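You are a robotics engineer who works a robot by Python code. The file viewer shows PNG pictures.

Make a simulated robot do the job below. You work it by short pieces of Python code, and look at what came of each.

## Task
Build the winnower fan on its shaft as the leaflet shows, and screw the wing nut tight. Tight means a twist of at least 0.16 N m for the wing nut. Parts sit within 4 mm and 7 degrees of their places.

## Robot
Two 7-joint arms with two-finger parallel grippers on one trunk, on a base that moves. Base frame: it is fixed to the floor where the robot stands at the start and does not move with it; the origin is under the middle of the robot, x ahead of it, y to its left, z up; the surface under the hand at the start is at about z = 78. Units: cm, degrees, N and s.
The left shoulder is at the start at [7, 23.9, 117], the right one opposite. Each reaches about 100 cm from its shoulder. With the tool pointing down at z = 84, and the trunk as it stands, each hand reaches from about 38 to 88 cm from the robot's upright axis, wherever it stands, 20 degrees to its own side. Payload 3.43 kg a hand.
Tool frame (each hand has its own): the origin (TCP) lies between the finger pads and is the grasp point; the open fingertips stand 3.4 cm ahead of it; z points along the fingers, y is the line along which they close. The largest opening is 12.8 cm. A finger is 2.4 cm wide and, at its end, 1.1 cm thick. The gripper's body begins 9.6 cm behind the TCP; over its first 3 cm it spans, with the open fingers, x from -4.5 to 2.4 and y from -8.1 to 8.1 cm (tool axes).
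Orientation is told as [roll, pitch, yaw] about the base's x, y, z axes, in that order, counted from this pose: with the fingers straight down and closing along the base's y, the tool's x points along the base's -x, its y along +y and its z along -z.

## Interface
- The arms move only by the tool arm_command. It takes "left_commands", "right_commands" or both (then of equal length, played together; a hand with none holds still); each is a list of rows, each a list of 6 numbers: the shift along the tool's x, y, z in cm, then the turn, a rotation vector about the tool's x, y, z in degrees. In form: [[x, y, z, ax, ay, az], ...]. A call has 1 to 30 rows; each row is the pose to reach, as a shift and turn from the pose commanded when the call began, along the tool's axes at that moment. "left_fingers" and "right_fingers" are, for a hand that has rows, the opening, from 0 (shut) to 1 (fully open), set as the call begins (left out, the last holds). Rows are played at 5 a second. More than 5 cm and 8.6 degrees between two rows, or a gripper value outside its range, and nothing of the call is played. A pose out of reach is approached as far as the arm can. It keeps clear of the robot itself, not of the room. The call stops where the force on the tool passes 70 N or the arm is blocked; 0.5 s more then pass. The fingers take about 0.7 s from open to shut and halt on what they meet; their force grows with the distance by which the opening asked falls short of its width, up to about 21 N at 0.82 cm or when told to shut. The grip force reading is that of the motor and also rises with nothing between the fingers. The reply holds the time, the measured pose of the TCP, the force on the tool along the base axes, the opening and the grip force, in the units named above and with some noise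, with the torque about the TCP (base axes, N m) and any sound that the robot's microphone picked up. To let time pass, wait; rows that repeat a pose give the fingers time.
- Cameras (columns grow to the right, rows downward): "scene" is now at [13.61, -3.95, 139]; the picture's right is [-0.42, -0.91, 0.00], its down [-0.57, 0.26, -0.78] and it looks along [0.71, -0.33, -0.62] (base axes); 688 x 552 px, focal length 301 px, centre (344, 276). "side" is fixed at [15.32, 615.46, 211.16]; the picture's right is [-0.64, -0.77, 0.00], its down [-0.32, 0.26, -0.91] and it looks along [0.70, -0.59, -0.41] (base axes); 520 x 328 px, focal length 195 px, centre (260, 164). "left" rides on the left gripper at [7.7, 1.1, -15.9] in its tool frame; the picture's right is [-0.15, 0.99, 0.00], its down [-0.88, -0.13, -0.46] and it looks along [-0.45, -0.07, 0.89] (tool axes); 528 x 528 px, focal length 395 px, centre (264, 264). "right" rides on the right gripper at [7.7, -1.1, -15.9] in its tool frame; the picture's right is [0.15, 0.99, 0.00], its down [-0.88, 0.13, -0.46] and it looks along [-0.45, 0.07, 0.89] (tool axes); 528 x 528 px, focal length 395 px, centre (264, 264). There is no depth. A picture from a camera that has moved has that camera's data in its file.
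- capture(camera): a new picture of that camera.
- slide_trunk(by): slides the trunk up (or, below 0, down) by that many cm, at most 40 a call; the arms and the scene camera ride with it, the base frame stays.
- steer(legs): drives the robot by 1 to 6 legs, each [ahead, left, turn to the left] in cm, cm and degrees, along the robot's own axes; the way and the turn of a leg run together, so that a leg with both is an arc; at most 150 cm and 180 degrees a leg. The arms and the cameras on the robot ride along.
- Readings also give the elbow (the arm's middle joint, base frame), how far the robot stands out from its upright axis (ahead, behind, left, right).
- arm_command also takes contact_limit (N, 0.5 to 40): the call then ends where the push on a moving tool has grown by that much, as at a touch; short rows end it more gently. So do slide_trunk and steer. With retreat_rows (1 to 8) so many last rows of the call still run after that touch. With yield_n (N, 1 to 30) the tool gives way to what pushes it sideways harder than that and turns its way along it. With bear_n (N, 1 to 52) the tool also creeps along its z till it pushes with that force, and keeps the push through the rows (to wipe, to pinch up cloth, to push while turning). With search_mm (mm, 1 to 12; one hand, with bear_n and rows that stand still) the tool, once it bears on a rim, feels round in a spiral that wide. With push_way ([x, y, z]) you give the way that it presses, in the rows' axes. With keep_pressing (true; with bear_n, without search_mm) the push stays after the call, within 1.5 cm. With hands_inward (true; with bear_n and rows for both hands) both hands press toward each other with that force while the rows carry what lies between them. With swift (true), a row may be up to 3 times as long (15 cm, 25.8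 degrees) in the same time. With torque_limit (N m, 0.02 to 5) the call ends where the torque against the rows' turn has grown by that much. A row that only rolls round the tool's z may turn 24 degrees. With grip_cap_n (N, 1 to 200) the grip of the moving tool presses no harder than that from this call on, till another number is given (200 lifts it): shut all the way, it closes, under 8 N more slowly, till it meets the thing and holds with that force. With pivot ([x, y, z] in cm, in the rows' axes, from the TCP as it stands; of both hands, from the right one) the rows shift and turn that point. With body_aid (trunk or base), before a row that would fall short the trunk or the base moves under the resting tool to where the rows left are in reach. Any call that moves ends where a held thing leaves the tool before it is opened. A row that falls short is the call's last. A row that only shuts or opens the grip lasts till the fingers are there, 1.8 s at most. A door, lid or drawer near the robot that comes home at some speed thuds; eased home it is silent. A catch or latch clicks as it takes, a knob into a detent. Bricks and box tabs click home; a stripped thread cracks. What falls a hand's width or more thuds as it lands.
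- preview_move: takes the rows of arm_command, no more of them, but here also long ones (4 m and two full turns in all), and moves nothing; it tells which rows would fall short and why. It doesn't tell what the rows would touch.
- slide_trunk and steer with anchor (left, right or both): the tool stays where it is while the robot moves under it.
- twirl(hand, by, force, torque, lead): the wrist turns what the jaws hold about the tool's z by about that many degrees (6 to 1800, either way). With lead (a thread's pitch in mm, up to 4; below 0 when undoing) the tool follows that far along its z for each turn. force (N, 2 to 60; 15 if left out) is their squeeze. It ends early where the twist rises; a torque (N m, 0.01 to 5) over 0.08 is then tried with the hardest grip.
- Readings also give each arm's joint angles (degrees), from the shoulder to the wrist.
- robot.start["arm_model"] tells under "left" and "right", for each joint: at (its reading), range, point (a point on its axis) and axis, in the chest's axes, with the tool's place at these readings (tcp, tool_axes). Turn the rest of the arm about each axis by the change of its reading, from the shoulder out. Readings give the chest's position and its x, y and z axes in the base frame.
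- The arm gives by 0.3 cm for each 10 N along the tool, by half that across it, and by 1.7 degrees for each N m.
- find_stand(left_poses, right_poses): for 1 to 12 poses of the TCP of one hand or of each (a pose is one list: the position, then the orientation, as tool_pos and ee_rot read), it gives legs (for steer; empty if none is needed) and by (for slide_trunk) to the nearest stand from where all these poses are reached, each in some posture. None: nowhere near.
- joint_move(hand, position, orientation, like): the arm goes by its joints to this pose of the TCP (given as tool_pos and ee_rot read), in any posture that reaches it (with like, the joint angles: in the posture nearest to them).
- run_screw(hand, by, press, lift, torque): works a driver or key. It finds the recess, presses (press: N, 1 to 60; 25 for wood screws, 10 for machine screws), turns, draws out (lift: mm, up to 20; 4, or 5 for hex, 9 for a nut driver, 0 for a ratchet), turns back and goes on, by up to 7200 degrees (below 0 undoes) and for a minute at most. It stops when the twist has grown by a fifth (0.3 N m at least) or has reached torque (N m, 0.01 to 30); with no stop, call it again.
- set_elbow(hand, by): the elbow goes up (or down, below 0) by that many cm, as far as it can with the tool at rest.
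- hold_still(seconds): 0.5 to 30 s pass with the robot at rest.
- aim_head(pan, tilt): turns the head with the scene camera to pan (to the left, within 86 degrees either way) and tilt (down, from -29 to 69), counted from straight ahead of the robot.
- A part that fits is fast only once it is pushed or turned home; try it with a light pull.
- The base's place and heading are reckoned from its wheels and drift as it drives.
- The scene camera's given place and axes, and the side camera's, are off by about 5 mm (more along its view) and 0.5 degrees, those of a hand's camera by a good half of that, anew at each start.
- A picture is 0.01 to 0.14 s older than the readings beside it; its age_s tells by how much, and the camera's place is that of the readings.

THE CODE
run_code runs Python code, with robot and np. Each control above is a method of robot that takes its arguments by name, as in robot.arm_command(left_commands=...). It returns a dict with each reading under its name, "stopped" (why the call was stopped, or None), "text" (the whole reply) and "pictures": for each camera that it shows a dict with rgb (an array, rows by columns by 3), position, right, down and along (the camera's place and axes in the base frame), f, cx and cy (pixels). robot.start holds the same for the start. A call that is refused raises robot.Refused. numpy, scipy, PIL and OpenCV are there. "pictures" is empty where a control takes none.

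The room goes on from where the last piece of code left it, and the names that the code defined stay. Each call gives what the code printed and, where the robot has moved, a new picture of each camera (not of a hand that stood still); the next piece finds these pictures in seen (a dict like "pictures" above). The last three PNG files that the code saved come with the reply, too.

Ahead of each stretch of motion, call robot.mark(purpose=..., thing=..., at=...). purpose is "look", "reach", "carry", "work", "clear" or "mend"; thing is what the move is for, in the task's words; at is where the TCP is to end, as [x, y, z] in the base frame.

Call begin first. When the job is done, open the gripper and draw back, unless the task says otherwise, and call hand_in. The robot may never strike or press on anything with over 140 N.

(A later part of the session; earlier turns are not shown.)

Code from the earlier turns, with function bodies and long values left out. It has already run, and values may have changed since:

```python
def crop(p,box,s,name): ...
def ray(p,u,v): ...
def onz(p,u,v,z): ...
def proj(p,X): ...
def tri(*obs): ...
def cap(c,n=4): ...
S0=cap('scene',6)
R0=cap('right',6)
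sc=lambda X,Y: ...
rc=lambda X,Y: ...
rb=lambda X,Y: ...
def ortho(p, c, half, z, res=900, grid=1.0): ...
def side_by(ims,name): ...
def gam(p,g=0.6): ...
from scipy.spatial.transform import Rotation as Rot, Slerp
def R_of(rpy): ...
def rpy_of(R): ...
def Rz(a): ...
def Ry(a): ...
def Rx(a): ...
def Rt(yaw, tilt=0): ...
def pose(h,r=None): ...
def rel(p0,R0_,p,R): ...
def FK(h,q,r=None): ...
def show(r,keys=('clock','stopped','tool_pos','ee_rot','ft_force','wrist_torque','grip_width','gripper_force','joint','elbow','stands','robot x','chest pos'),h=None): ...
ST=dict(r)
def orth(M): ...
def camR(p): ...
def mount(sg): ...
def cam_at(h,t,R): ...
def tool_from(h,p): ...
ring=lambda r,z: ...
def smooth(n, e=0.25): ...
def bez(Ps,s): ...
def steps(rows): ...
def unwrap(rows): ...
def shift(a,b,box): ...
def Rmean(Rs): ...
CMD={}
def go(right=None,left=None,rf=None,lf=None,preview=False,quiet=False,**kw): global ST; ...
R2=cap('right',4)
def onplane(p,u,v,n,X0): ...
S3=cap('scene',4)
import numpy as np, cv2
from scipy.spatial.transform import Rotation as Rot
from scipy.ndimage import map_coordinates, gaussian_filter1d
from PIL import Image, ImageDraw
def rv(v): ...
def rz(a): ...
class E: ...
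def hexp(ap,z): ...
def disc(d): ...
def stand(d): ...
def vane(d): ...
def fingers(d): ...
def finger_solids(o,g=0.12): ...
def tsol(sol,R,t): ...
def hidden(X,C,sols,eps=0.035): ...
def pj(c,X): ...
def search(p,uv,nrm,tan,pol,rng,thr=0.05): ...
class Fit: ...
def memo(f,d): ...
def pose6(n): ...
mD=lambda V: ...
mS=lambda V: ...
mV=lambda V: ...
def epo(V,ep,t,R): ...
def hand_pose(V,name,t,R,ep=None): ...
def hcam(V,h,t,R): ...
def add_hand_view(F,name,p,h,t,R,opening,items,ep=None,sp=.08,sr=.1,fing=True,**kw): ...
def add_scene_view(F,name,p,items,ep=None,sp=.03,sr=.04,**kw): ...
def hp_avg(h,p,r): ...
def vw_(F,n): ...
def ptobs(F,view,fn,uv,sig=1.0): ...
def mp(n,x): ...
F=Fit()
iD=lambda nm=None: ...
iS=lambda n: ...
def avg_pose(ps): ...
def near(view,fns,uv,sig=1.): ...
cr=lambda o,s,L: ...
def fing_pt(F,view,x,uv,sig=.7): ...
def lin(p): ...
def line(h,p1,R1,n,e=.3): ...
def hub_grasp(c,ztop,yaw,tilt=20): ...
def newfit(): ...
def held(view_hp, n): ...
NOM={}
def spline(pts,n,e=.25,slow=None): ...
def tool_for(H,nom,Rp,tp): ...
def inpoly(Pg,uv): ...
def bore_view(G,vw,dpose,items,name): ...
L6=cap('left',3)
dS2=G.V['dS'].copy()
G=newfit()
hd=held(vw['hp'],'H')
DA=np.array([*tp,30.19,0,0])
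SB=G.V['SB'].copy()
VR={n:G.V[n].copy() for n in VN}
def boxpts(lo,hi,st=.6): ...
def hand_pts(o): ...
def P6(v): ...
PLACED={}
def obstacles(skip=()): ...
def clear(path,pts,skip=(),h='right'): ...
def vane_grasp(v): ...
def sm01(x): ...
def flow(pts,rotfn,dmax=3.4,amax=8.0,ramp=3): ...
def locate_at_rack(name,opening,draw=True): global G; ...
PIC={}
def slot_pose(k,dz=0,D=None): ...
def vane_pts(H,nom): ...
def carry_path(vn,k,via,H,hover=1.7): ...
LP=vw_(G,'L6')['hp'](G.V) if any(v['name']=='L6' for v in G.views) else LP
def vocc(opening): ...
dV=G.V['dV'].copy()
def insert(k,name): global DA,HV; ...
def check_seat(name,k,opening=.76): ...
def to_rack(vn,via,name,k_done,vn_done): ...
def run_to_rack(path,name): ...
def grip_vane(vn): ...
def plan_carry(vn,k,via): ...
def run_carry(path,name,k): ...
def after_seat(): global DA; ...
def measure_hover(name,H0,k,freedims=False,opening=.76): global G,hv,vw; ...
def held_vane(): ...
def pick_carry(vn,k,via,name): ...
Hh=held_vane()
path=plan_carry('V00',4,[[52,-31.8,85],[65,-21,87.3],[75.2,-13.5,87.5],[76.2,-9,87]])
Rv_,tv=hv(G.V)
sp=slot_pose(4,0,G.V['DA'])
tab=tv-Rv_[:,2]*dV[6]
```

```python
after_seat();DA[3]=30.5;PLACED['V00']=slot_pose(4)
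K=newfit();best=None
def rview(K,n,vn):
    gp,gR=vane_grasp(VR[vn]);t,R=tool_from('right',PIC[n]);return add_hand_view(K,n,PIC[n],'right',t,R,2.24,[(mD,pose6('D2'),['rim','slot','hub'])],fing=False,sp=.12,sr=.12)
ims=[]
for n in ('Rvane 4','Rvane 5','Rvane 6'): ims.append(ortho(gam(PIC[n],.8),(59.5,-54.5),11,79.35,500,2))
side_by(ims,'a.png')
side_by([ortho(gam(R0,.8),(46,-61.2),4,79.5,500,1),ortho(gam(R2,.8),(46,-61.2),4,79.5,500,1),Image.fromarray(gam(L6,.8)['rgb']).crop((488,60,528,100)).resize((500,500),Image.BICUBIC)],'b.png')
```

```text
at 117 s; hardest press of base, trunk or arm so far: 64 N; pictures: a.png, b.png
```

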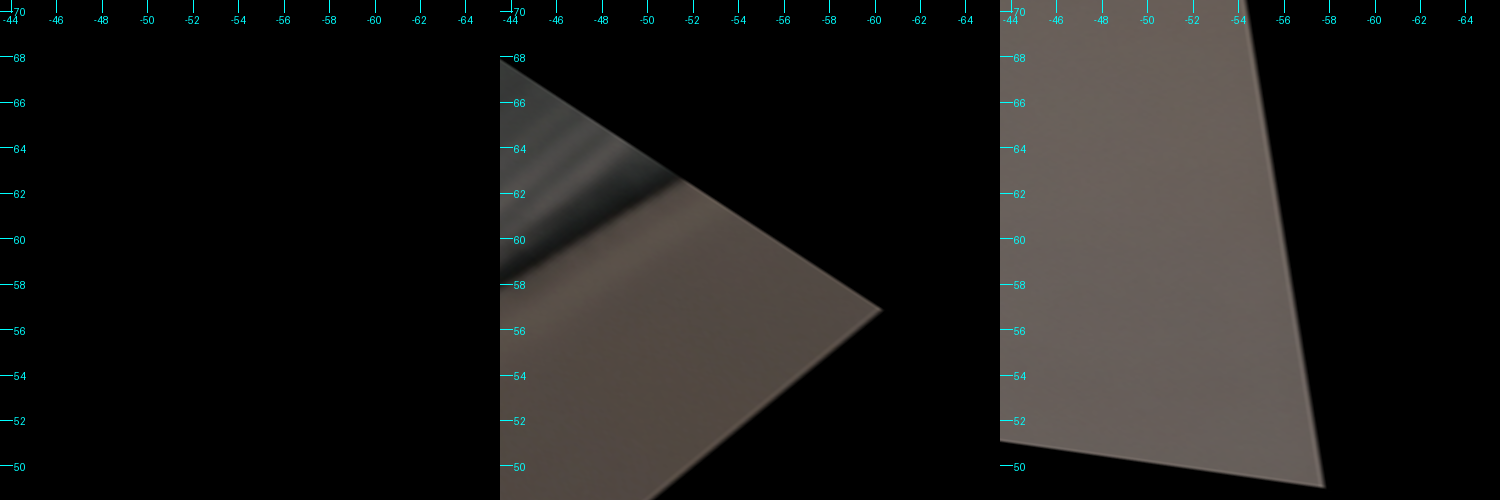

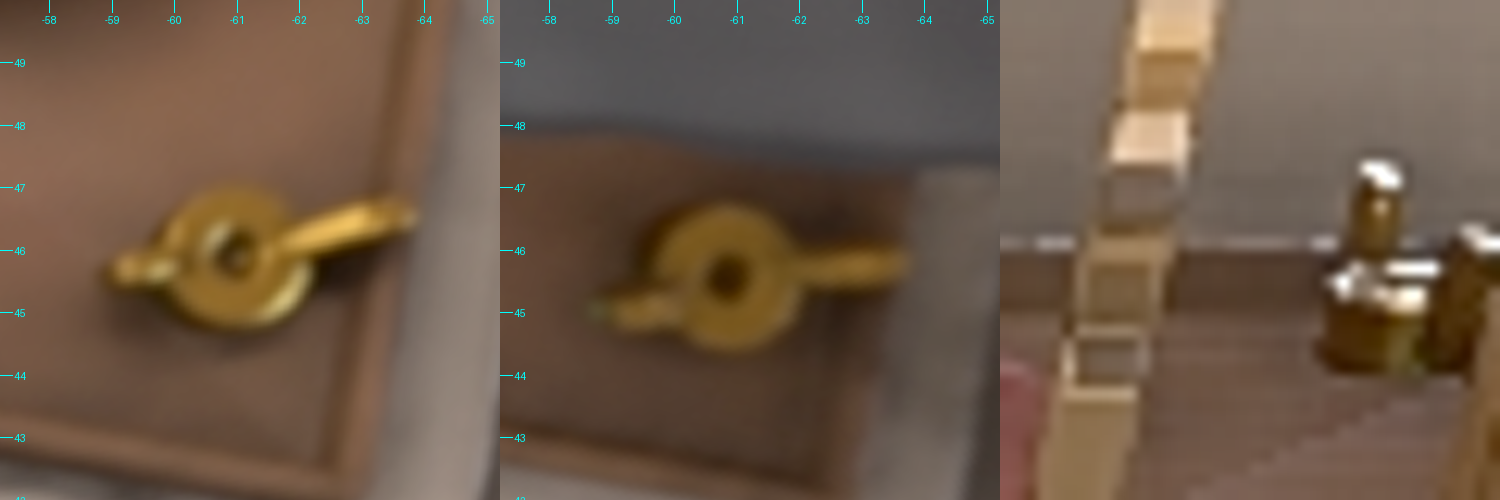

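```python
Sx=cap('scene',3)
K=newfit();K.add('D2',[59.5,-54.5,79.35,20,0,0],[.3,.3,.1,30,0,0])
add_hand_view(K,'L6',L6,'left',*LP,12.8,[(mD,pose6('D2'),['rim','rimb','slot','hub','hubb','hubv'])],fing=False,sp=.03,sr=.04)
add_scene_view(K,'S5',Sx,[(mD,pose6('D2'),['rim','slot'])],mask=lambda uv:uv[:,0]<492)
c=K.views[0]['cam'](K.V);sc_=[]
for a in range(60):
    X=np.vstack([np.array([[r_,0,0] for r_ in np.linspace(4.6,7.2,8)])@rz(a+60*k).T for k in range(6)])+[59.5,-54.5,79.35];uv=pj(c,X)-.5
    sc_.append(map_coordinates(L6['rgb'][...,0].astype(float),[uv[:,1],uv[:,0]],order=1).mean())
print(np.argmin(sc_));K.par['D2'][0][3]=K.par['D2'][1][3]=np.argmin(sc_)
K.run((2,1.5,1.5));K.report(['D2']);K.draw('L6',(385,55,510,135),900).save('a.png')
D2=K.V['D2'].copy()
```

```text
20
D2 [ 59.522 -54.423  79.365  19.342   0.      0.   ] +- [0.05 0.09 0.06 0.24 0.   0.  ]
L6:274/0.24 S5:83/0.14
at 117 s; hardest press of base, trunk or arm so far: 64 N; pictures: a.png
```

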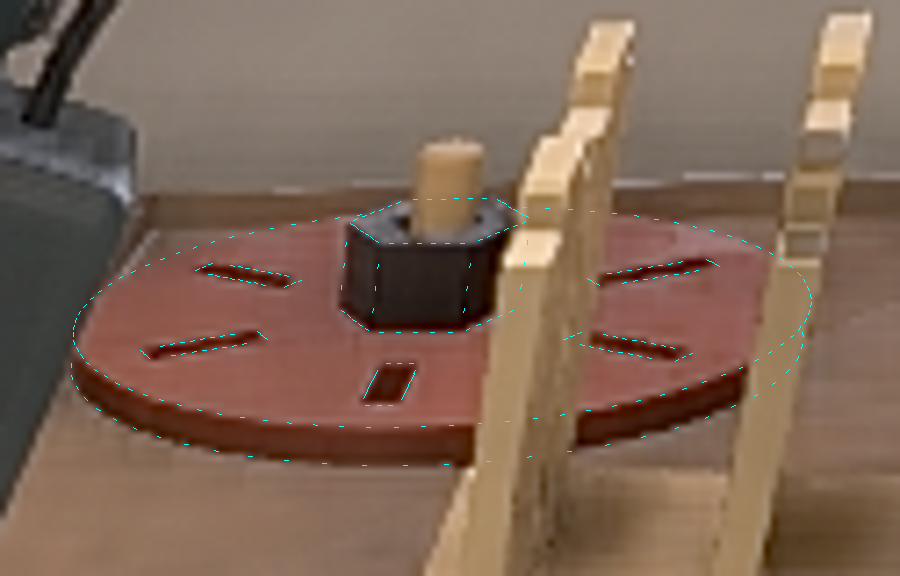

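```python
gp,gR=hub_grasp(D2,D2[2],D2[3]-210);pre=gp+[0,0,4.2]
p0,R0_=CMD['right'];y0=rpy_of(R0_)[2];y1=D2[3]-210
sl=Slerp([0,1],Rot.from_matrix([R0_@Rt(y0).T,np.eye(3)]))
rot=lambda q:sl(float(sm01((q-.12)/.8))).as_matrix()@Rt(y0+(y1-y0)*sm01((q-.12)/.8),20*sm01((q-.3)/.65))
path=[(p0,R0_)]+flow([p0,p0+[0,0,3],p0+[0,0,5.5],[73.5,-13,98.3],[64,-34,97],[59,-51,92.5],pre],rot)
print(len(path));clear(path,hand_pts(5.6))
pv=robot.preview_move(right_commands=unwrap([rel(*CMD['right'],*q) for q in path]))['text'];print(pv)
assert 'every row' in pv
robot.mark(purpose='reach',thing='second disc',at=list(map(float,gp)))
r=go(right=path,rf=5.6);print(ST['right_elbow'],ST['right_joint angles'],ST['stands out'])
Rd=cap('right',3);Ld=cap('left',4);STd=dict(ST)
K=newfit();K.add('D2',D2,[.06,.08,.04,1,0,0]);a=hp_avg('right',Rd,ST)
vw=add_hand_view(K,'R',Rd,'right',(2*a[0]+CMD['right'][0])/3,Rmean([a[1],a[1],CMD['right'][1]]),5.6,[(mD,pose6('D2'),['rim','slot','hub'])],fing=False)
K.run((6,4,3,2,1.5));K.report(['D2','nR']);K.draw('R',(90,60,420,380),700).save('a.png');print(vw['hp'](K.V)[0]-CMD['right'][0])
```

```text
23
1.0V10 1.0V10 1.0V10 1.6V10 2.0V00 2.2V00 3.3V00 5.9V00 7.5V00 9.4V00 11.2V00 12.9V10 14.7V10 15.5V00 18.0V10 19.6V10 21.3V10 23.1V10 24.8V10 26.8V10 28.2V10 28.8V10 29.2V10
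every row is in reach
right t 123.2 pos [ 58.67 -54.35  87.52] err [ 0.05 -0.1   0.04] [ 0.18 -0.03 -0.07] F [-0.3, -0.5, 0.4] T [0.0, -0.02, 0.0] grip 5.64 0.0 stop None
    {"right joints allow a turn about the tool's z of": [150.0, -190.0], 'stops so far': 1}
[17.4, -54.08, 117.06] [69.4, 93.3, -81.4, 101.0, -98.3, 59.0, 21.1] [69.9, 29.9, 61.1, 73.8]
D2 [ 59.459 -54.468  79.344  19.608   0.      0.   ] +- [0.05 0.06 0.04 0.11 0.   0.  ]
nR [ 0.111  0.045  0.084 -0.006 -0.07  -0.001] +- [0.05 0.06 0.04 0.08 0.08 0.1 ]
R:187/0.21
[ 0.19 -0.03  0.15]
at 123 s; hardest press of base, trunk or arm so far: 64 N; pictures: scene, right, side, a.png
```

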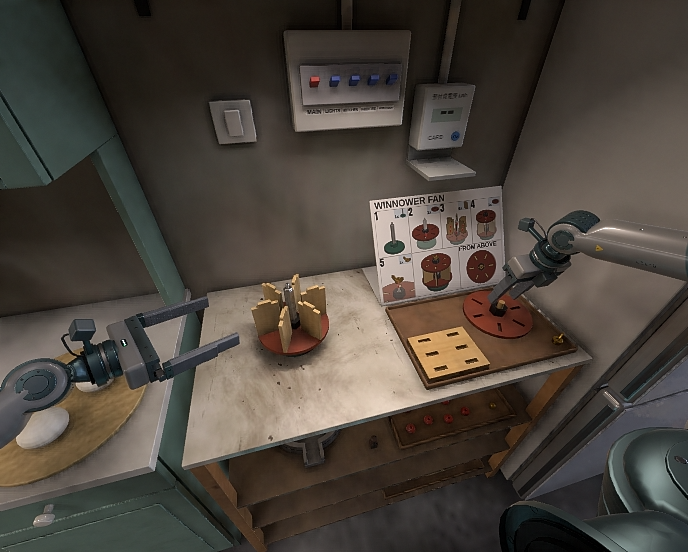

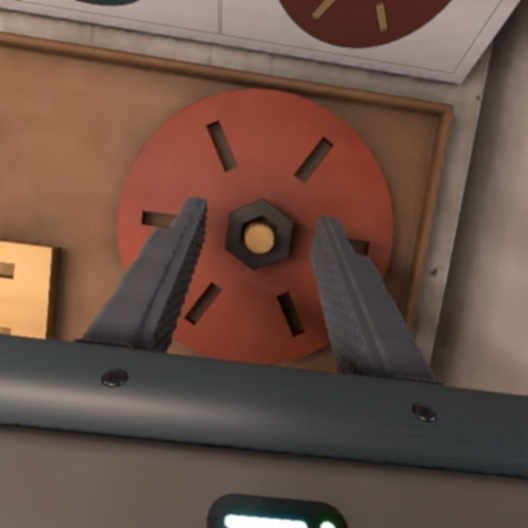

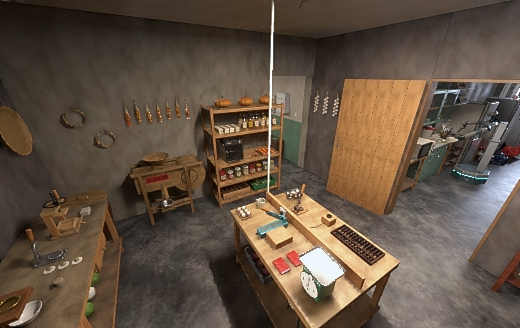

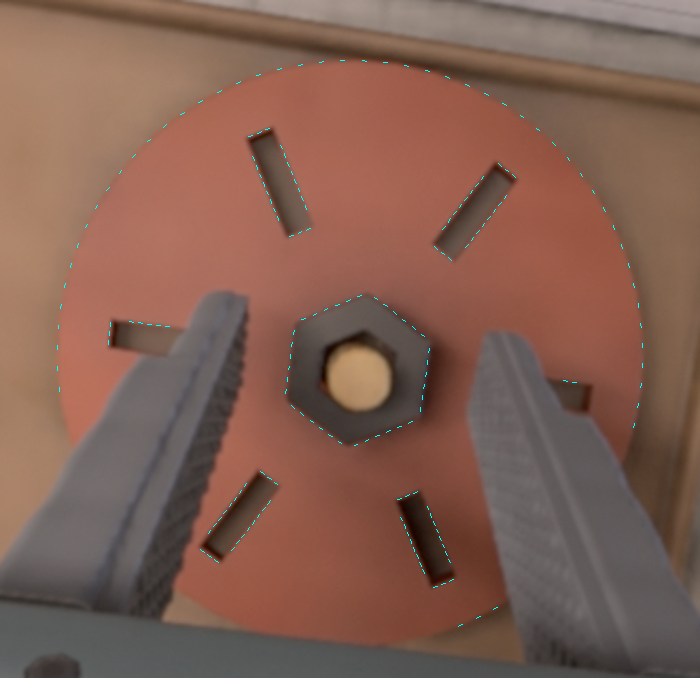

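```python
CMD['right']=vw['hp'](K.V);D2=K.V['D2'].copy()
Sd=cap('scene',4)
G=newfit();G.add('dV',dV,0);G.add('dS',dS2,0);G.add('DA',DA,[.05,.05,.015,.05,.1,.1]);G.add('SB',SB,[.08,.08,.02,1,0,0])
KS={'V11':0,'V21':1,'V20':2,'V10':3,'V00':4,'V01':5}
for n,k in KS.items():G.add('P'+n,slot_pose(k,.03),[.04,.04,.02,.7,1.5,1.5])
pls=[(mV,pose6('P'+n),['vtop','vsh','vside','vtabv']) for n in KS]
add_hand_view(G,'L',Ld,'left',*LP,12.8,[(mD,pose6('DA'),['rim','rimb','hub']),(mS,pose6('SB'),['baseb','hexv','hext'])]+pls,fing=False,sp=.03,sr=.05)
add_scene_view(G,'S',Sd,[(mD,pose6('DA'),['rim','rimb']),(mS,pose6('SB'),['hexv'])]+pls,sp=.06,sr=.08)
G.run((3,2,1.5,1.5));G.report(['DA','SB']+['P'+n for n in KS])
for n,k in KS.items():
    R,t=P6(G.V['P'+n]);sp=slot_pose(k,0,G.V['DA']);print(k,n,'tab top (radial,tangential,z)',rz(G.V['DA'][3]+60*k).T@(t+R@[0,0,dV[2]+dV[4]]-sp[:3]))
G.draw('L',(170,90,400,330),900).save('a.png')
side_by([Image.fromarray(gam(Ld,.8)['rgb']).crop((495,60,528,100)).resize((495,600),Image.BICUBIC),Image.fromarray(gam(Sd,.8)['rgb']).crop((540,322,576,358)).resize((600,600),Image.BICUBIC)],'b.png')
```

```text
DA [76.134 -0.99  82.728 30.5   -0.019 -0.259] +- [0.02 0.02 0.01 0.05 0.09 0.09]
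SB [76.147 -0.957 81.764 29.963  0.     0.   ] +- [0.02 0.03 0.02 0.66 0.   0.  ]
PV11 [81.284  1.985 82.777 30.201 -0.229 -0.148] +- [0.03 0.03 0.02 0.42 0.29 0.23]
PV21 [76.129  4.845 82.752 90.481  0.161 -0.024] +- [0.02 0.03 0.02 0.17 0.22 0.15]
PV20 [ 70.995   1.899  82.755 150.917   0.061  -0.165] +- [0.02 0.03 0.01 0.23 0.22 0.14]
PV10 [71.075 -4.029 82.752 30.457  0.418  0.246] +- [0.03 0.03 0.01 0.37 0.27 0.18]
PV00 [76.208 -6.925 82.768 90.263 -0.579  0.037] +- [0.03 0.03 0.02 0.25 0.31 0.22]
PV01 [ 81.295  -3.942  82.784 150.292   0.024   0.159] +- [0.03 0.03 0.01 0.32 0.28 0.25]
L:551/0.26 S:564/0.24
0 V11 tab top (radial,tangential,z) [ 0.05 -0.    9.82]
1 V21 tab top (radial,tangential,z) [-0.09 -0.04  9.81]
2 V20 tab top (radial,tangential,z) [0.02 0.04 9.84]
3 V10 tab top (radial,tangential,z) [0.01 0.13 9.83]
4 V00 tab top (radial,tangential,z) [-0.06  0.03  9.83]
5 V01 tab top (radial,tangential,z) [ 0.08 -0.02  9.82]
at 123 s; hardest press of base, trunk or arm so far: 64 N; pictures: a.png, b.png
```

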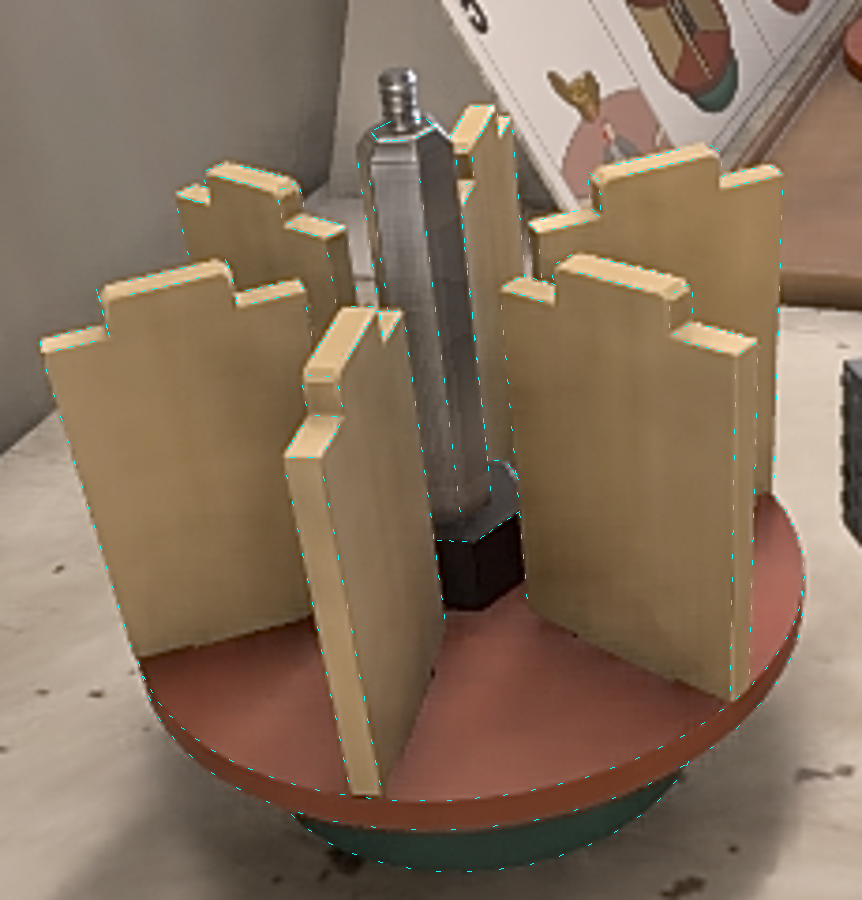

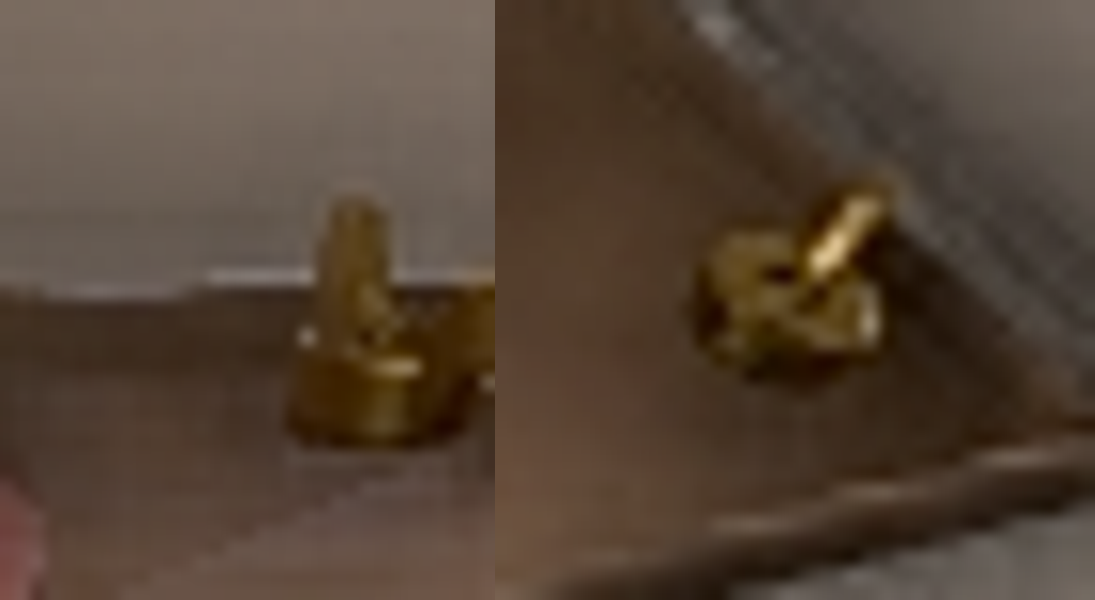

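```python
DA=G.V['DA'].copy();SB=G.V['SB'].copy()
for n in KS:PLACED[n]=G.V['P'+n].copy()
gp,gR=hub_grasp(D2,D2[2],D2[3]-210)
r=go(right=line('right',gp,gR,5))
r=go(right=[(gp,gR)],rf=0)
assert 3.6<ST['right_grip_width']<3.95
Rq=cap('right',3)
K=newfit();NOM['H']=gR.T@rz(D2[3]);NOM['HD']=NOM['H'].copy();K.add('H',[*(gR.T@(D2[:3]-gp)),0,0,0],[.5]*3+[3]*3)
vw=add_hand_view(K,'R',Rq,'right',gp,gR,3.78,[],fing=False);vw['items'].append((mD,held(vw['hp'],'H'),['rim','slot','hub']))
print(K.V['H']);K.run((6,4,3,2,1.5));K.report(['H']);H2=K.V['H'].copy()
e_,eR=tool_for(H2,NOM['H'],rz(30.6),[SB[0],SB[1],97.8])
p0,R0_=CMD['right'];sl=Slerp([0,1],Rot.from_matrix([R0_,eR]))
path=flow([p0,p0+[0,0,3],p0+[0,0,6.5],p0+[1,3,12],p0+[7,22,18.7],e_+[-3,-11,1.2],e_],lambda q:sl(float(sm01((q-.15)/.75))).as_matrix())
a_=np.radians(np.arange(0,360,6));dp=np.vstack([np.stack([r_*np.cos(a_),r_*np.sin(a_),0*a_-.95],1) for r_ in np.arange(1,9.1,.5)])@(rv(H2[3:])@NOM['H']).T+H2[:3]
print(len(path));clear(path,np.vstack([dp,hand_pts(3.8)]));print(np.array([p for p,R in path[:8]])-p0)
pv=robot.preview_move(right_commands=unwrap([rel(*CMD['right'],*q) for q in path]))['text'];print(pv)
```

```text
right t 124.8 pos [ 58.45 -54.26  83.23] err [-0.11  0.04 -0.03] [ 0.18 -0.03  0.16] F [0.8, -0.4, 1.7] T [-0.04, -0.01, 0.03] grip 5.64 0.1 stop None
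    {"right joints allow a turn about the tool's z of": [150.0, -190.0], 'stops so far': 1}
right t 125.6 pos [ 58.44 -54.29  83.23] err [-0.12  0.01 -0.03] [0.04 0.2  0.09] F [0.4, 1.0, 1.4] T [0.04, -0.11, -0.07] grip 3.78 21.4 stop None
    {'left_mean force': [0.07, -0.52, -0.05], 'right_mean force': [0.05, 0.23, 1.49], "right joints allow a turn about the tool's z of": [150.0, -190.0], 'stops so far': 1}
[-0.48  0.    3.99  0.    0.    0.  ]
H [-0.363  0.006  3.975  0.058 -0.06   0.124] +- [0.01 0.01 0.01 0.12 0.13 0.06]
R:176/0.33
23
29.0V10 29.0V10 29.0V10 28.8V10 27.5V10 25.8V10 23.7V10 21.6V10 19.3V10 17.0V10 14.7V10 12.4V10 9.3V00 6.2V00 5.2V00 5.3V00 4.3sta 2.2sta 2.0sta 1.6sta 1.3sta 1.0sta 0.9sta
[[ 0.    0.    0.64]
 [ 0.    0.    2.2 ]
 [ 0.    0.    4.69]
 [ 0.1   0.31  8.04]
 [ 0.67  2.   10.92]
 [ 1.47  4.44 13.12]
 [ 2.37  7.3  14.72]
 [ 3.32 10.31 15.98]]
every row is in reach
at 126 s; hardest press of base, trunk or arm so far: 64 N; pictures: scene, right, side
```

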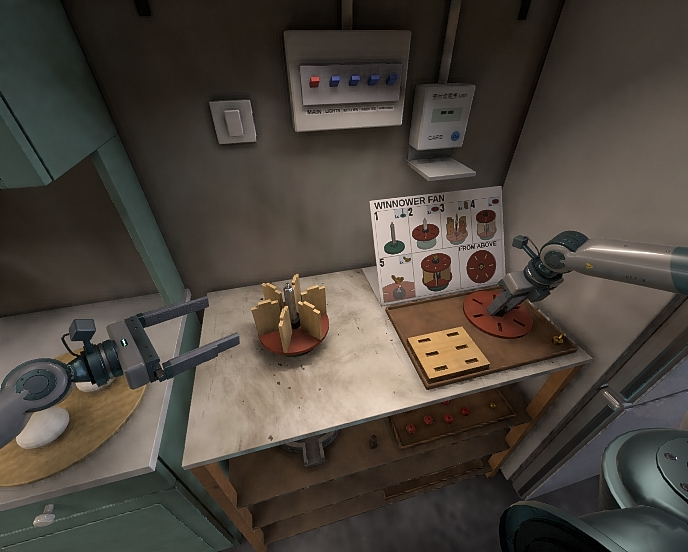

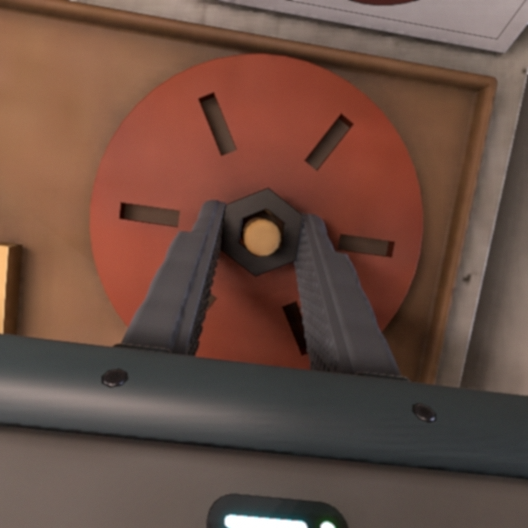

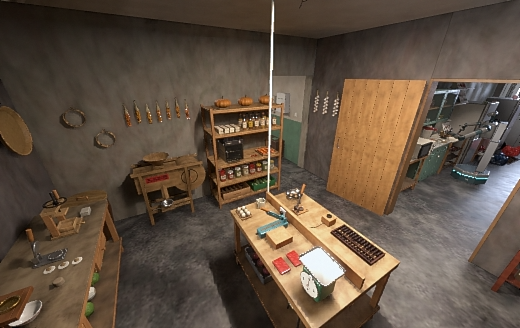

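```python
path=flow([p0,p0+[0,0,3],p0+[0,0,7.5],p0+[1,3,13],p0+[7,22,19],e_+[-3,-11,1.4],e_],lambda q:sl(float(sm01((q-.15)/.75))).as_matrix(),ramp=4)
robot.mark(purpose='carry',thing='second disc',at=list(map(float,e_)))
r=go(right=path)
def measure_top(name,H0,bore=True):
    global G,vw,hd
    pr_,pl_,ps_=cap('right',4),cap('left',4),cap('scene',3);PIC['R'+name]=pr_;PIC['L'+name]=pl_
    G=newfit();G.add('dV',dV,0);G.add('dS',dS2,[0,0,0,0,.02,.05,.08,.05,.05,0]);G.add('H',H0,[.1]*3+[1]*3);G.add('SB',SB,[.04,.04,.02,.7,0,0]);G.add('DA',DA,[.03,.03,.015,.05,.1,.1])
    for n,v in PLACED.items():G.add('P'+n,v,[.025,.025,.015,.3,.3,.25])
    a=hp_avg('right',pr_,ST);NOM['H']=NOM['HD']
    vw=add_hand_view(G,'R',pr_,'right',(2*a[0]+CMD['right'][0])/3,Rmean([a[1],a[1],CMD['right'][1]]),3.78,[],fing=False);hd=held(vw['hp'],'H');vw['items'].append((mD,hd,['rim','slot','hub']))
    if bore: bore_view(G,vw,hd,[(mS,pose6('SB'),['hext','hexc','stud'])],'Rb')
    pls=[(mV,pose6('P'+n),['vtop','vsh','vside']) for n in PLACED]
    add_hand_view(G,'L',pl_,'left',*LP,12.8,[(mS,pose6('SB'),['baseb','hexv']),(mD,pose6('DA'),['rim','rimb','hub']),(mD,hd,['rim','rimb','slot'])]+pls,fing=False,sp=.03,sr=.05)
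    add_scene_view(G,'S',ps_,[(mD,pose6('DA'),['rim','rimb']),(mD,hd,['rim','rimb'])]+pls,sp=.06,sr=.08)
    G.run((4,3,2,1.5,1.5));G.report(['H','SB','DA','nR','nL'])
    Rp,tp=hd(G.V);print('disc',tp,Rot.from_matrix(Rp).as_euler('xyz',degrees=True),'off shaft',tp[:2]-G.V['SB'][:2])
    side_by([G.draw('R',(85,50,430,380),750),G.draw('L',(150,30,410,330),750)],'a.png')
    if bore:G.draw('Rb',(225,195,295,265),500).save('b.png')
measure_top('t1',H2)
```

```text
right t 131.8 pos [ 74.93  -0.98 101.42] err [-0.19 -0.02 -0.24] [-0.09 -0.04  0.44] F [-0.6, -0.3, -1.6] T [0.02, -0.01, 0.0] grip 3.78 20.8 stop None
    {"right joints allow a turn about the tool's z of": [110.0, -240.0], 'stops so far': 1}
H [-0.364 -0.     3.998 -0.006  0.197  0.068] +- [0.   0.01 0.01 0.09 0.08 0.05]
SB [76.148 -0.99  81.758 29.9    0.     0.   ] +- [0.01 0.02 0.02 0.53 0.   0.  ]
DA [76.148 -0.998 82.73  30.5    0.014 -0.225] +- [0.02 0.02 0.01 0.05 0.09 0.09]
nR [-0.092  0.037 -0.084  0.024 -0.006 -0.002] +- [0.02 0.02 0.02 0.08 0.08 0.08]
nL [ 0.015  0.013 -0.04   0.018 -0.016  0.009] +- [0.02 0.02 0.02 0.04 0.04 0.04]
R:169/0.23 Rb:39/0.22 L:660/0.28 S:387/0.23
disc [75.99 -0.92 97.58] [-0.27 -0.13 30.84] off shaft [-0.16  0.07]
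at 132 s; hardest press of base, trunk or arm so far: 64 N; pictures: scene, right, side, a.png, b.png
```

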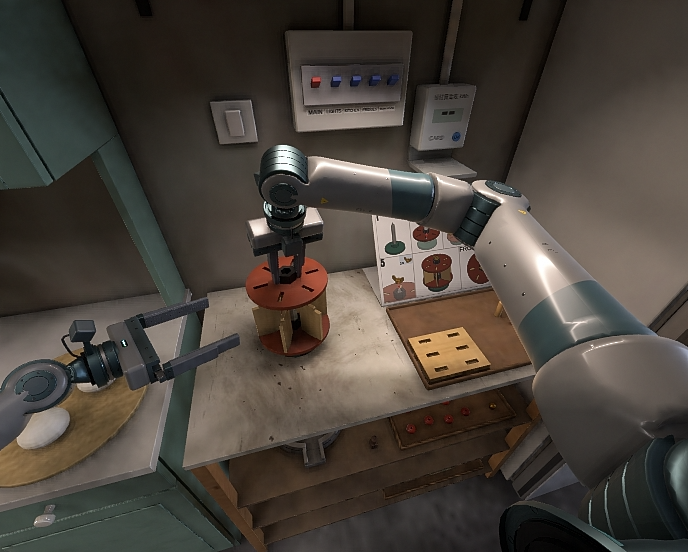

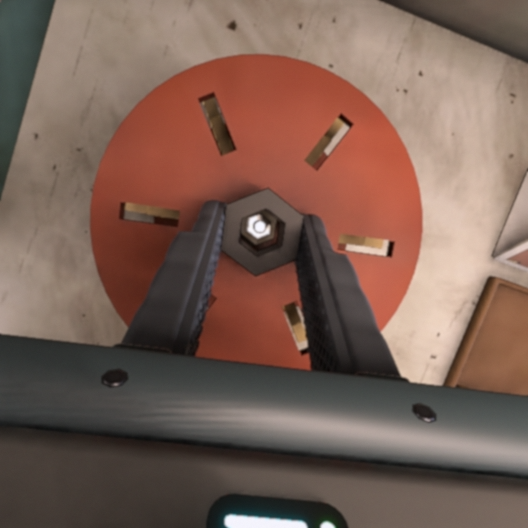

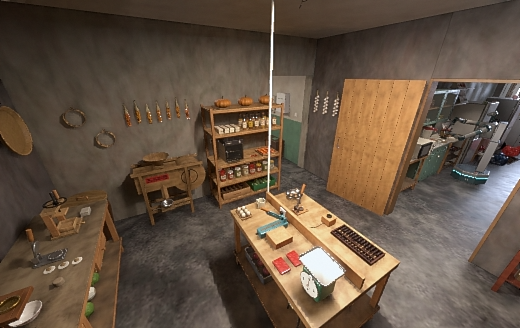

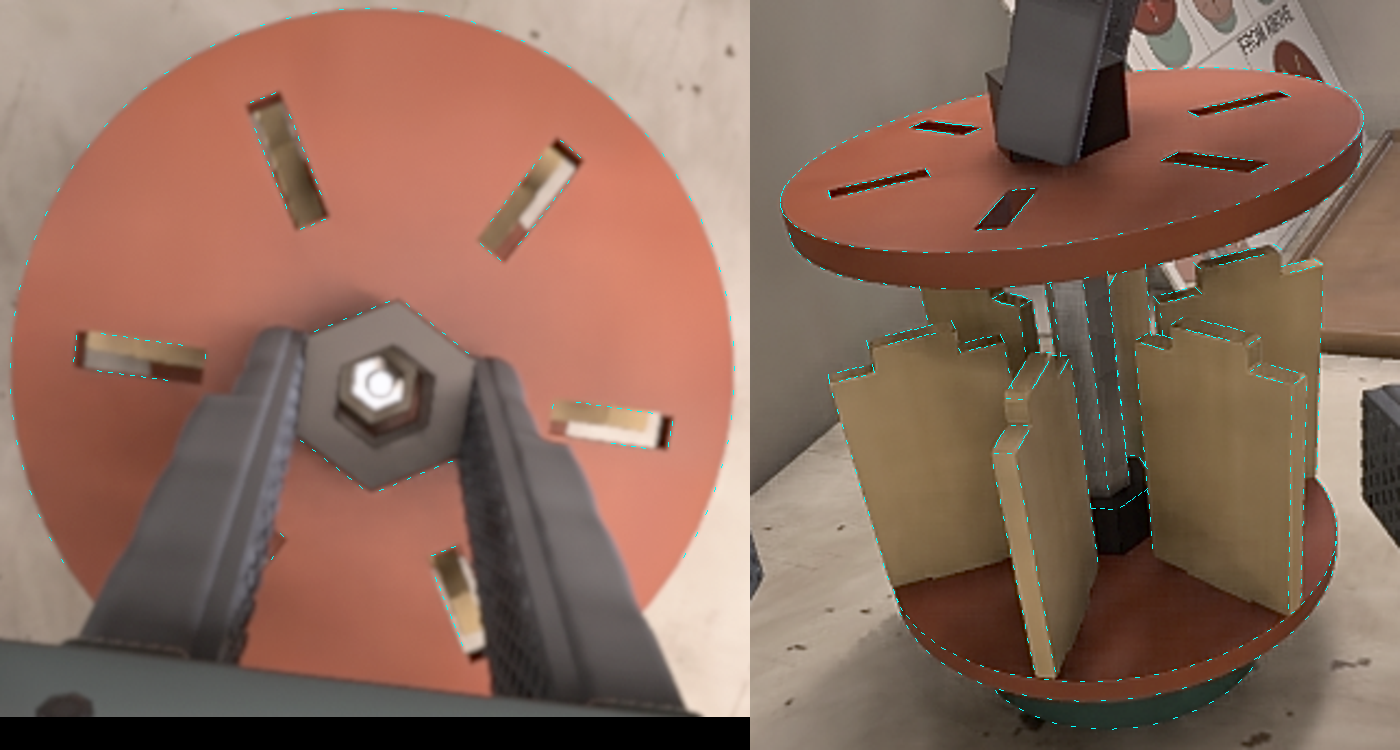

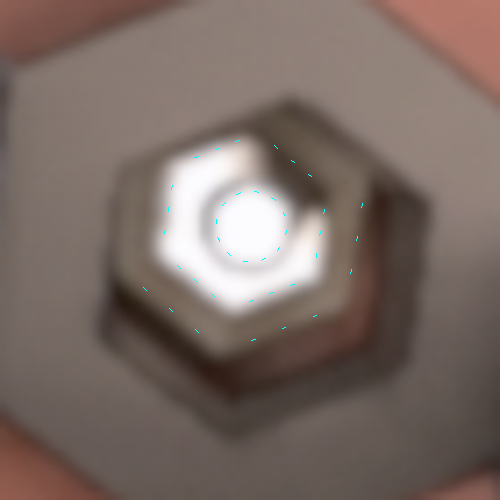

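```python
SB=G.V['SB'].copy();H2=G.V['H'].copy();CMD['right']=vw['hp'](G.V)
a_,aR=tool_for(H2,NOM['HD'],rz(30.7),[SB[0],SB[1],92.6])
zs=[97.0,96.4,95.9,95.4,94.8,94.2,93.8,93.55,93.35,93.15,92.9,92.65,92.45,92.35]
path=[(a_+[0,0,z-92.6],aR) for z in zs]
robot.mark(purpose='carry',thing='second disc',at=list(map(float,a_)))
r=go(right=path,contact_limit=8)
print('disc z',(pose('right')[0]+pose('right')[1]@H2[:3]))
if r['stopped']: CMD['right']=pose('right')
measure_top('t2',H2,False)
```

```text
right t 134.9 pos [75.1  -1.   96.63] err [-0.04  0.    0.4 ] [ 0.02 -0.2   0.13] F [0.1, -0.1, 4.6] T [-0.04, 0.04, 0.0] grip 3.78 21.1 stop None
    {"right joints allow a turn about the tool's z of": [110.0, -250.0], 'stops so far': 1}
disc z [76.12 -0.98 92.75]
H [-0.36  -0.003  4.003 -0.004  0.15   0.026] +- [0.01 0.01 0.01 0.09 0.09 0.07]
SB [76.146 -0.978 81.756 29.88   0.     0.   ] +- [0.02 0.03 0.02 0.67 0.   0.  ]
DA [76.149 -0.999 82.728 30.5   -0.001 -0.212] +- [0.02 0.02 0.01 0.05 0.09 0.09]
nR [-0.011 -0.013  0.106  0.037  0.005 -0.076] +- [0.02 0.03 0.02 0.08 0.08 0.09]
nL [-0.005  0.004 -0.037  0.01  -0.008  0.006] +- [0.02 0.02 0.02 0.04 0.04 0.04]
R:171/0.39 L:394/0.31 S:287/0.22
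disc [76.13 -1.01 92.69] [ 0.01 -0.02 30.73] off shaft [-0.02 -0.03]
at 135 s; hardest press of base, trunk or arm so far: 64 N; pictures: scene, right, side, a.png
```

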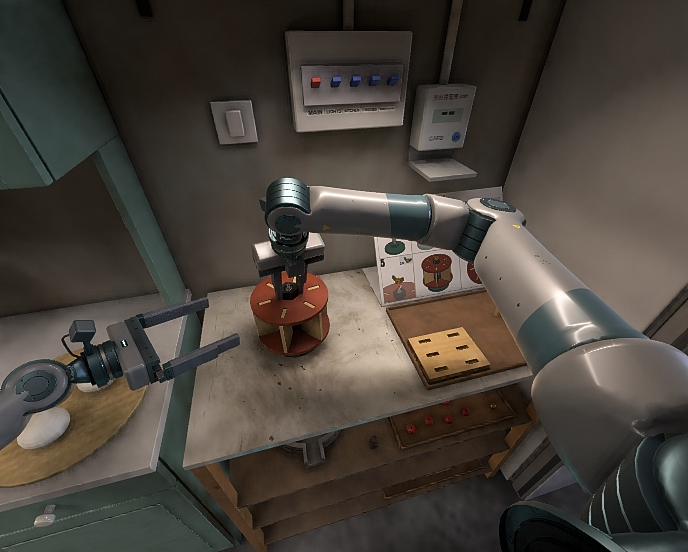

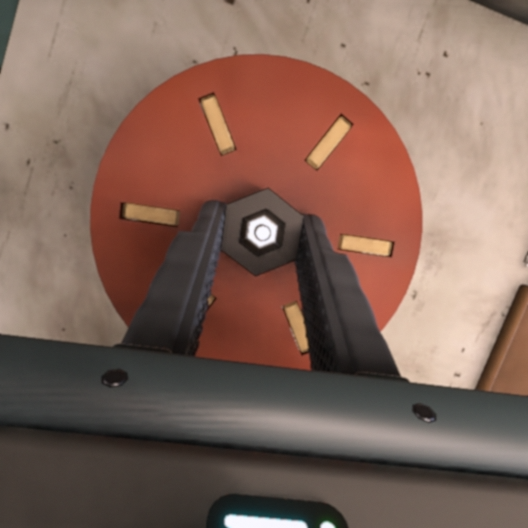

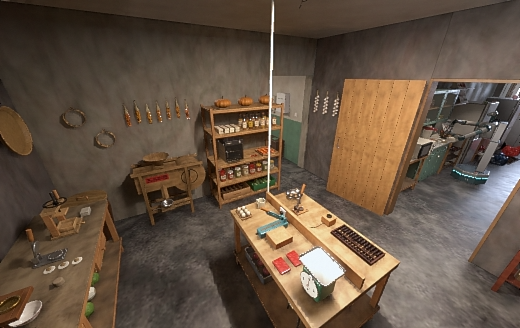

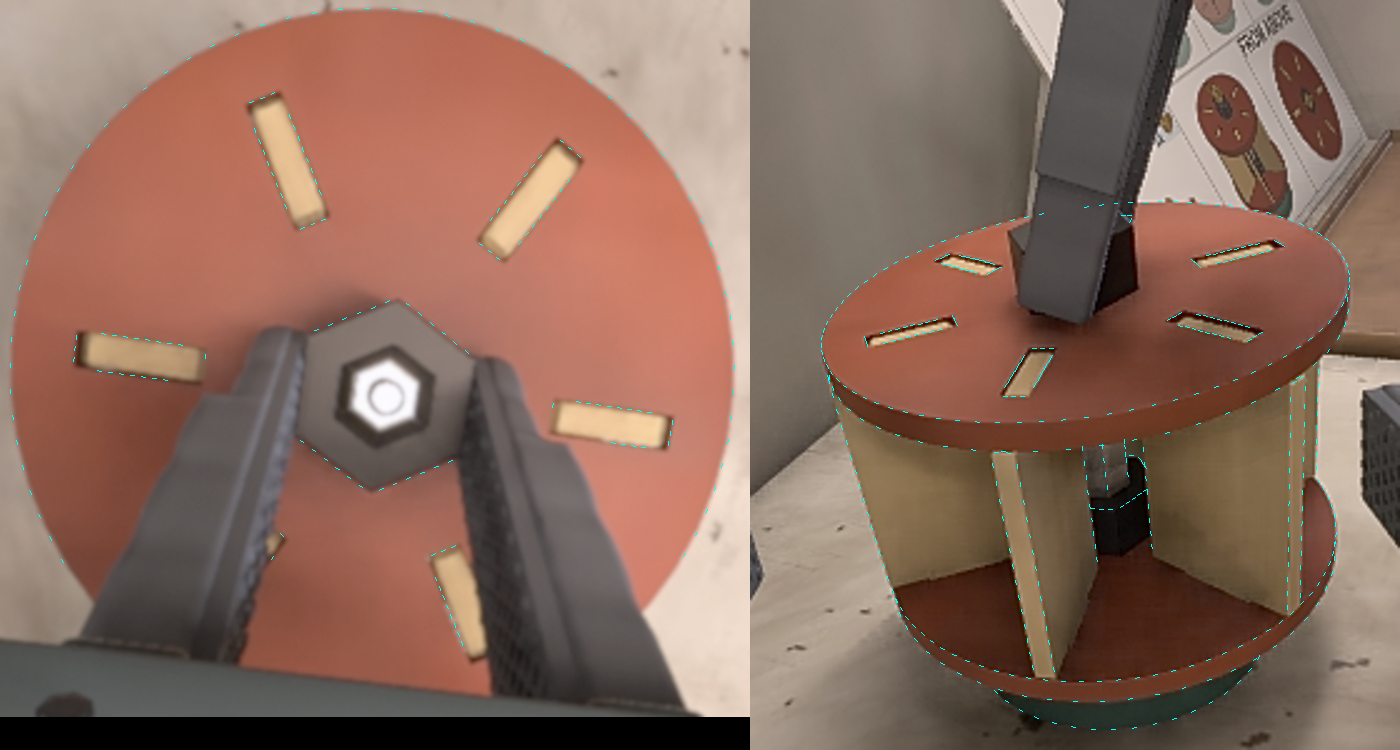

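```python
DT=np.array([76.13,-1.01,92.69,30.73,0,0])
def calp(F_,n):
    v=vw_(F_,n);c=v['cam'](F_.V);return dict(rgb=v['p']['rgb'],position=c[0],right=c[1][:,0],down=c[1][:,1],along=c[1][:,2],f=c[2],cx=c[3][0],cy=c[3][1])
C={n:calp(F,n) for n in ('R0','R1','R2','R3','S0','S1','S3','L3')}
side_by([Image.fromarray(gam(R0,.7)['rgb']).crop((0,0,200,140)).resize((800,560),Image.BICUBIC),Image.fromarray(gam(R2,.7)['rgb']).crop((0,140,140,340)).resize((560,800),Image.BICUBIC)],'a.png')
side_by([Image.fromarray(gam(S0,.7)['rgb']).crop((440,170,688,500)).resize((744,990),Image.BICUBIC),Image.fromarray(gam(S3,.7)['rgb']).crop((480,230,688,520)).resize((624,870),Image.BICUBIC)],'b.png')
```

```text
at 135 s; hardest press of base, trunk or arm so far: 64 N; pictures: a.png, b.png
```

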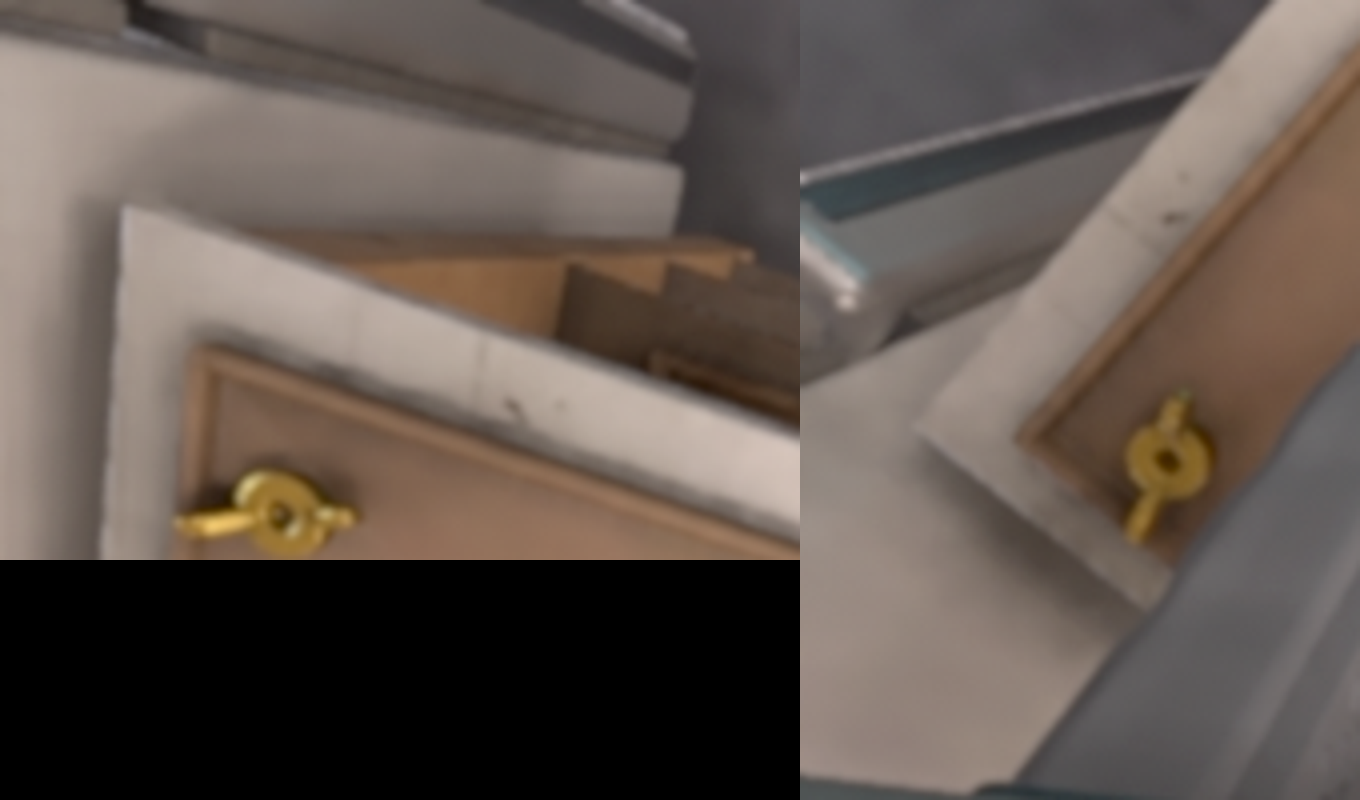

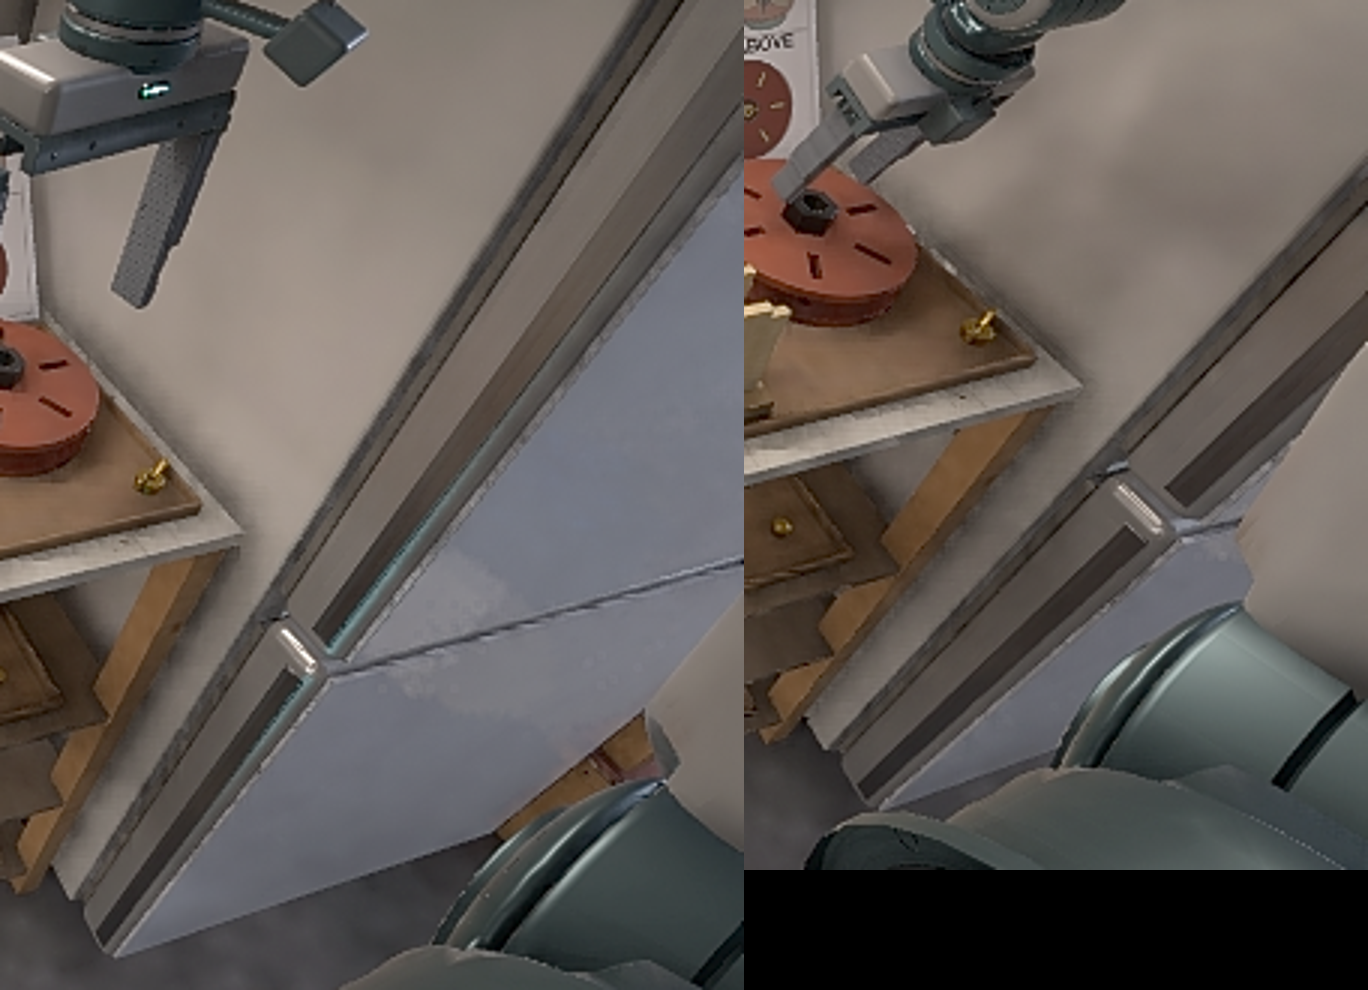

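```python
def vline(obs):
    A=[];b=[]
    for n,u,v in obs:
        o,d=ray(C[n],u,v);m=np.array([-d[1],d[0]]);m/=np.linalg.norm(m);A.append(m);b.append(m@o[:2])
    x=np.linalg.lstsq(np.array(A),np.array(b),rcond=None)[0];return x,np.array(A)@x-b
print('carcass edge',vline([('R0',50/4,45/4),('R0',600/4,157/4),('R2',10/4,140+383/4),('R2',200/4,140+297/4),('S0',440+500/3,170+210/3),('S0',440+270/3,170+585/3),('S3',480+(1300-744)/3,230+232/3),('S3',480+(1000-744)/3,230+567/3)]))
print('hinge',tri((C['S0'],440+312/3,170+668/3),(C['S3'],480+(1163-744)/3,230+528/3),(C['R2'],47/4,140+299/4)))
print('table corner',tri((C['R0'],125/4,208/4),(C['R2'],116/4,140+429/4),(C['S0'],440+241/3,170+535/3),(C['S3'],480+338/3,230+385/3)))
print('boss top',tri((C['R0'],281/4,515/4),(C['R2'],369/4,140+460/4),(C['S3'],480+233/3,230+327/3)))
print('wing R',tri((C['R0'],183/4,524/4),(C['R2'],335/4,140+536/4),(C['S3'],480+249/3,230+314/3)))
print('wing L',tri((C['R0'],350/4,518/4),(C['R2'],383/4,140+399/4)))
Lc=G.views[1]['cam'](G.V) if G.views[1]['name']=='L' else None
CL=dict(rgb=Ld['rgb'],position=Lc[0],right=Lc[1][:,0],down=Lc[1][:,1],along=Lc[1][:,2],f=Lc[2],cx=264,cy=264)
print(proj(CL,np.array([[45.7,-60.9,78.4],[45.7,-60.9,79.4],[45.4,-58.7,80.6],[46,-63.1,80.6]])))
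print('leaflet fan at tray',onz(C['R3'],440,100,78),onz(C['R3'],468,68,78))
```

```text
carcass edge (array([ 35.46, -65.92]), array([-0.  , -0.1 ,  0.01, -0.05, -0.23,  0.01,  0.03,  0.31]))
hinge (array([ 30.48, -69.48,  65.98]), [array([0.4, 0.2]), array([-5.4, -0.5]), array([-7.5,  1.2])])
table corner (array([ 38.88, -64.98,  77.45]), [array([0.5, 0.2]), array([ 0.6, -0.3]), array([ 0.7, -0.7]), array([-0.2,  0.6])])
boss top (array([ 45.76, -60.62,  79.53]), [array([0.5, 1.2]), array([-0.1,  0.2]), array([0.4, 0.3])])
wing R (array([ 46.17, -63.15,  79.68]), [array([ 0.7, -0.6]), array([1.2, 0.3]), array([ 0.6, -0.1])])
wing L (array([ 45.34, -58.58,  79.96]), [array([ 0.7, -0.1]), array([-0.2,  0.5])])
[[520.04  87.8 ]
 [521.34  82.34]
 [526.98  78.82]
 [519.06  72.65]]
leaflet fan at tray [ 68.93 -68.79  78.  ] [ 71.15 -70.77  78.  ]
at 135 s; hardest press of base, trunk or arm so far: 64 N; pictures: none, as the robot has not moved
```

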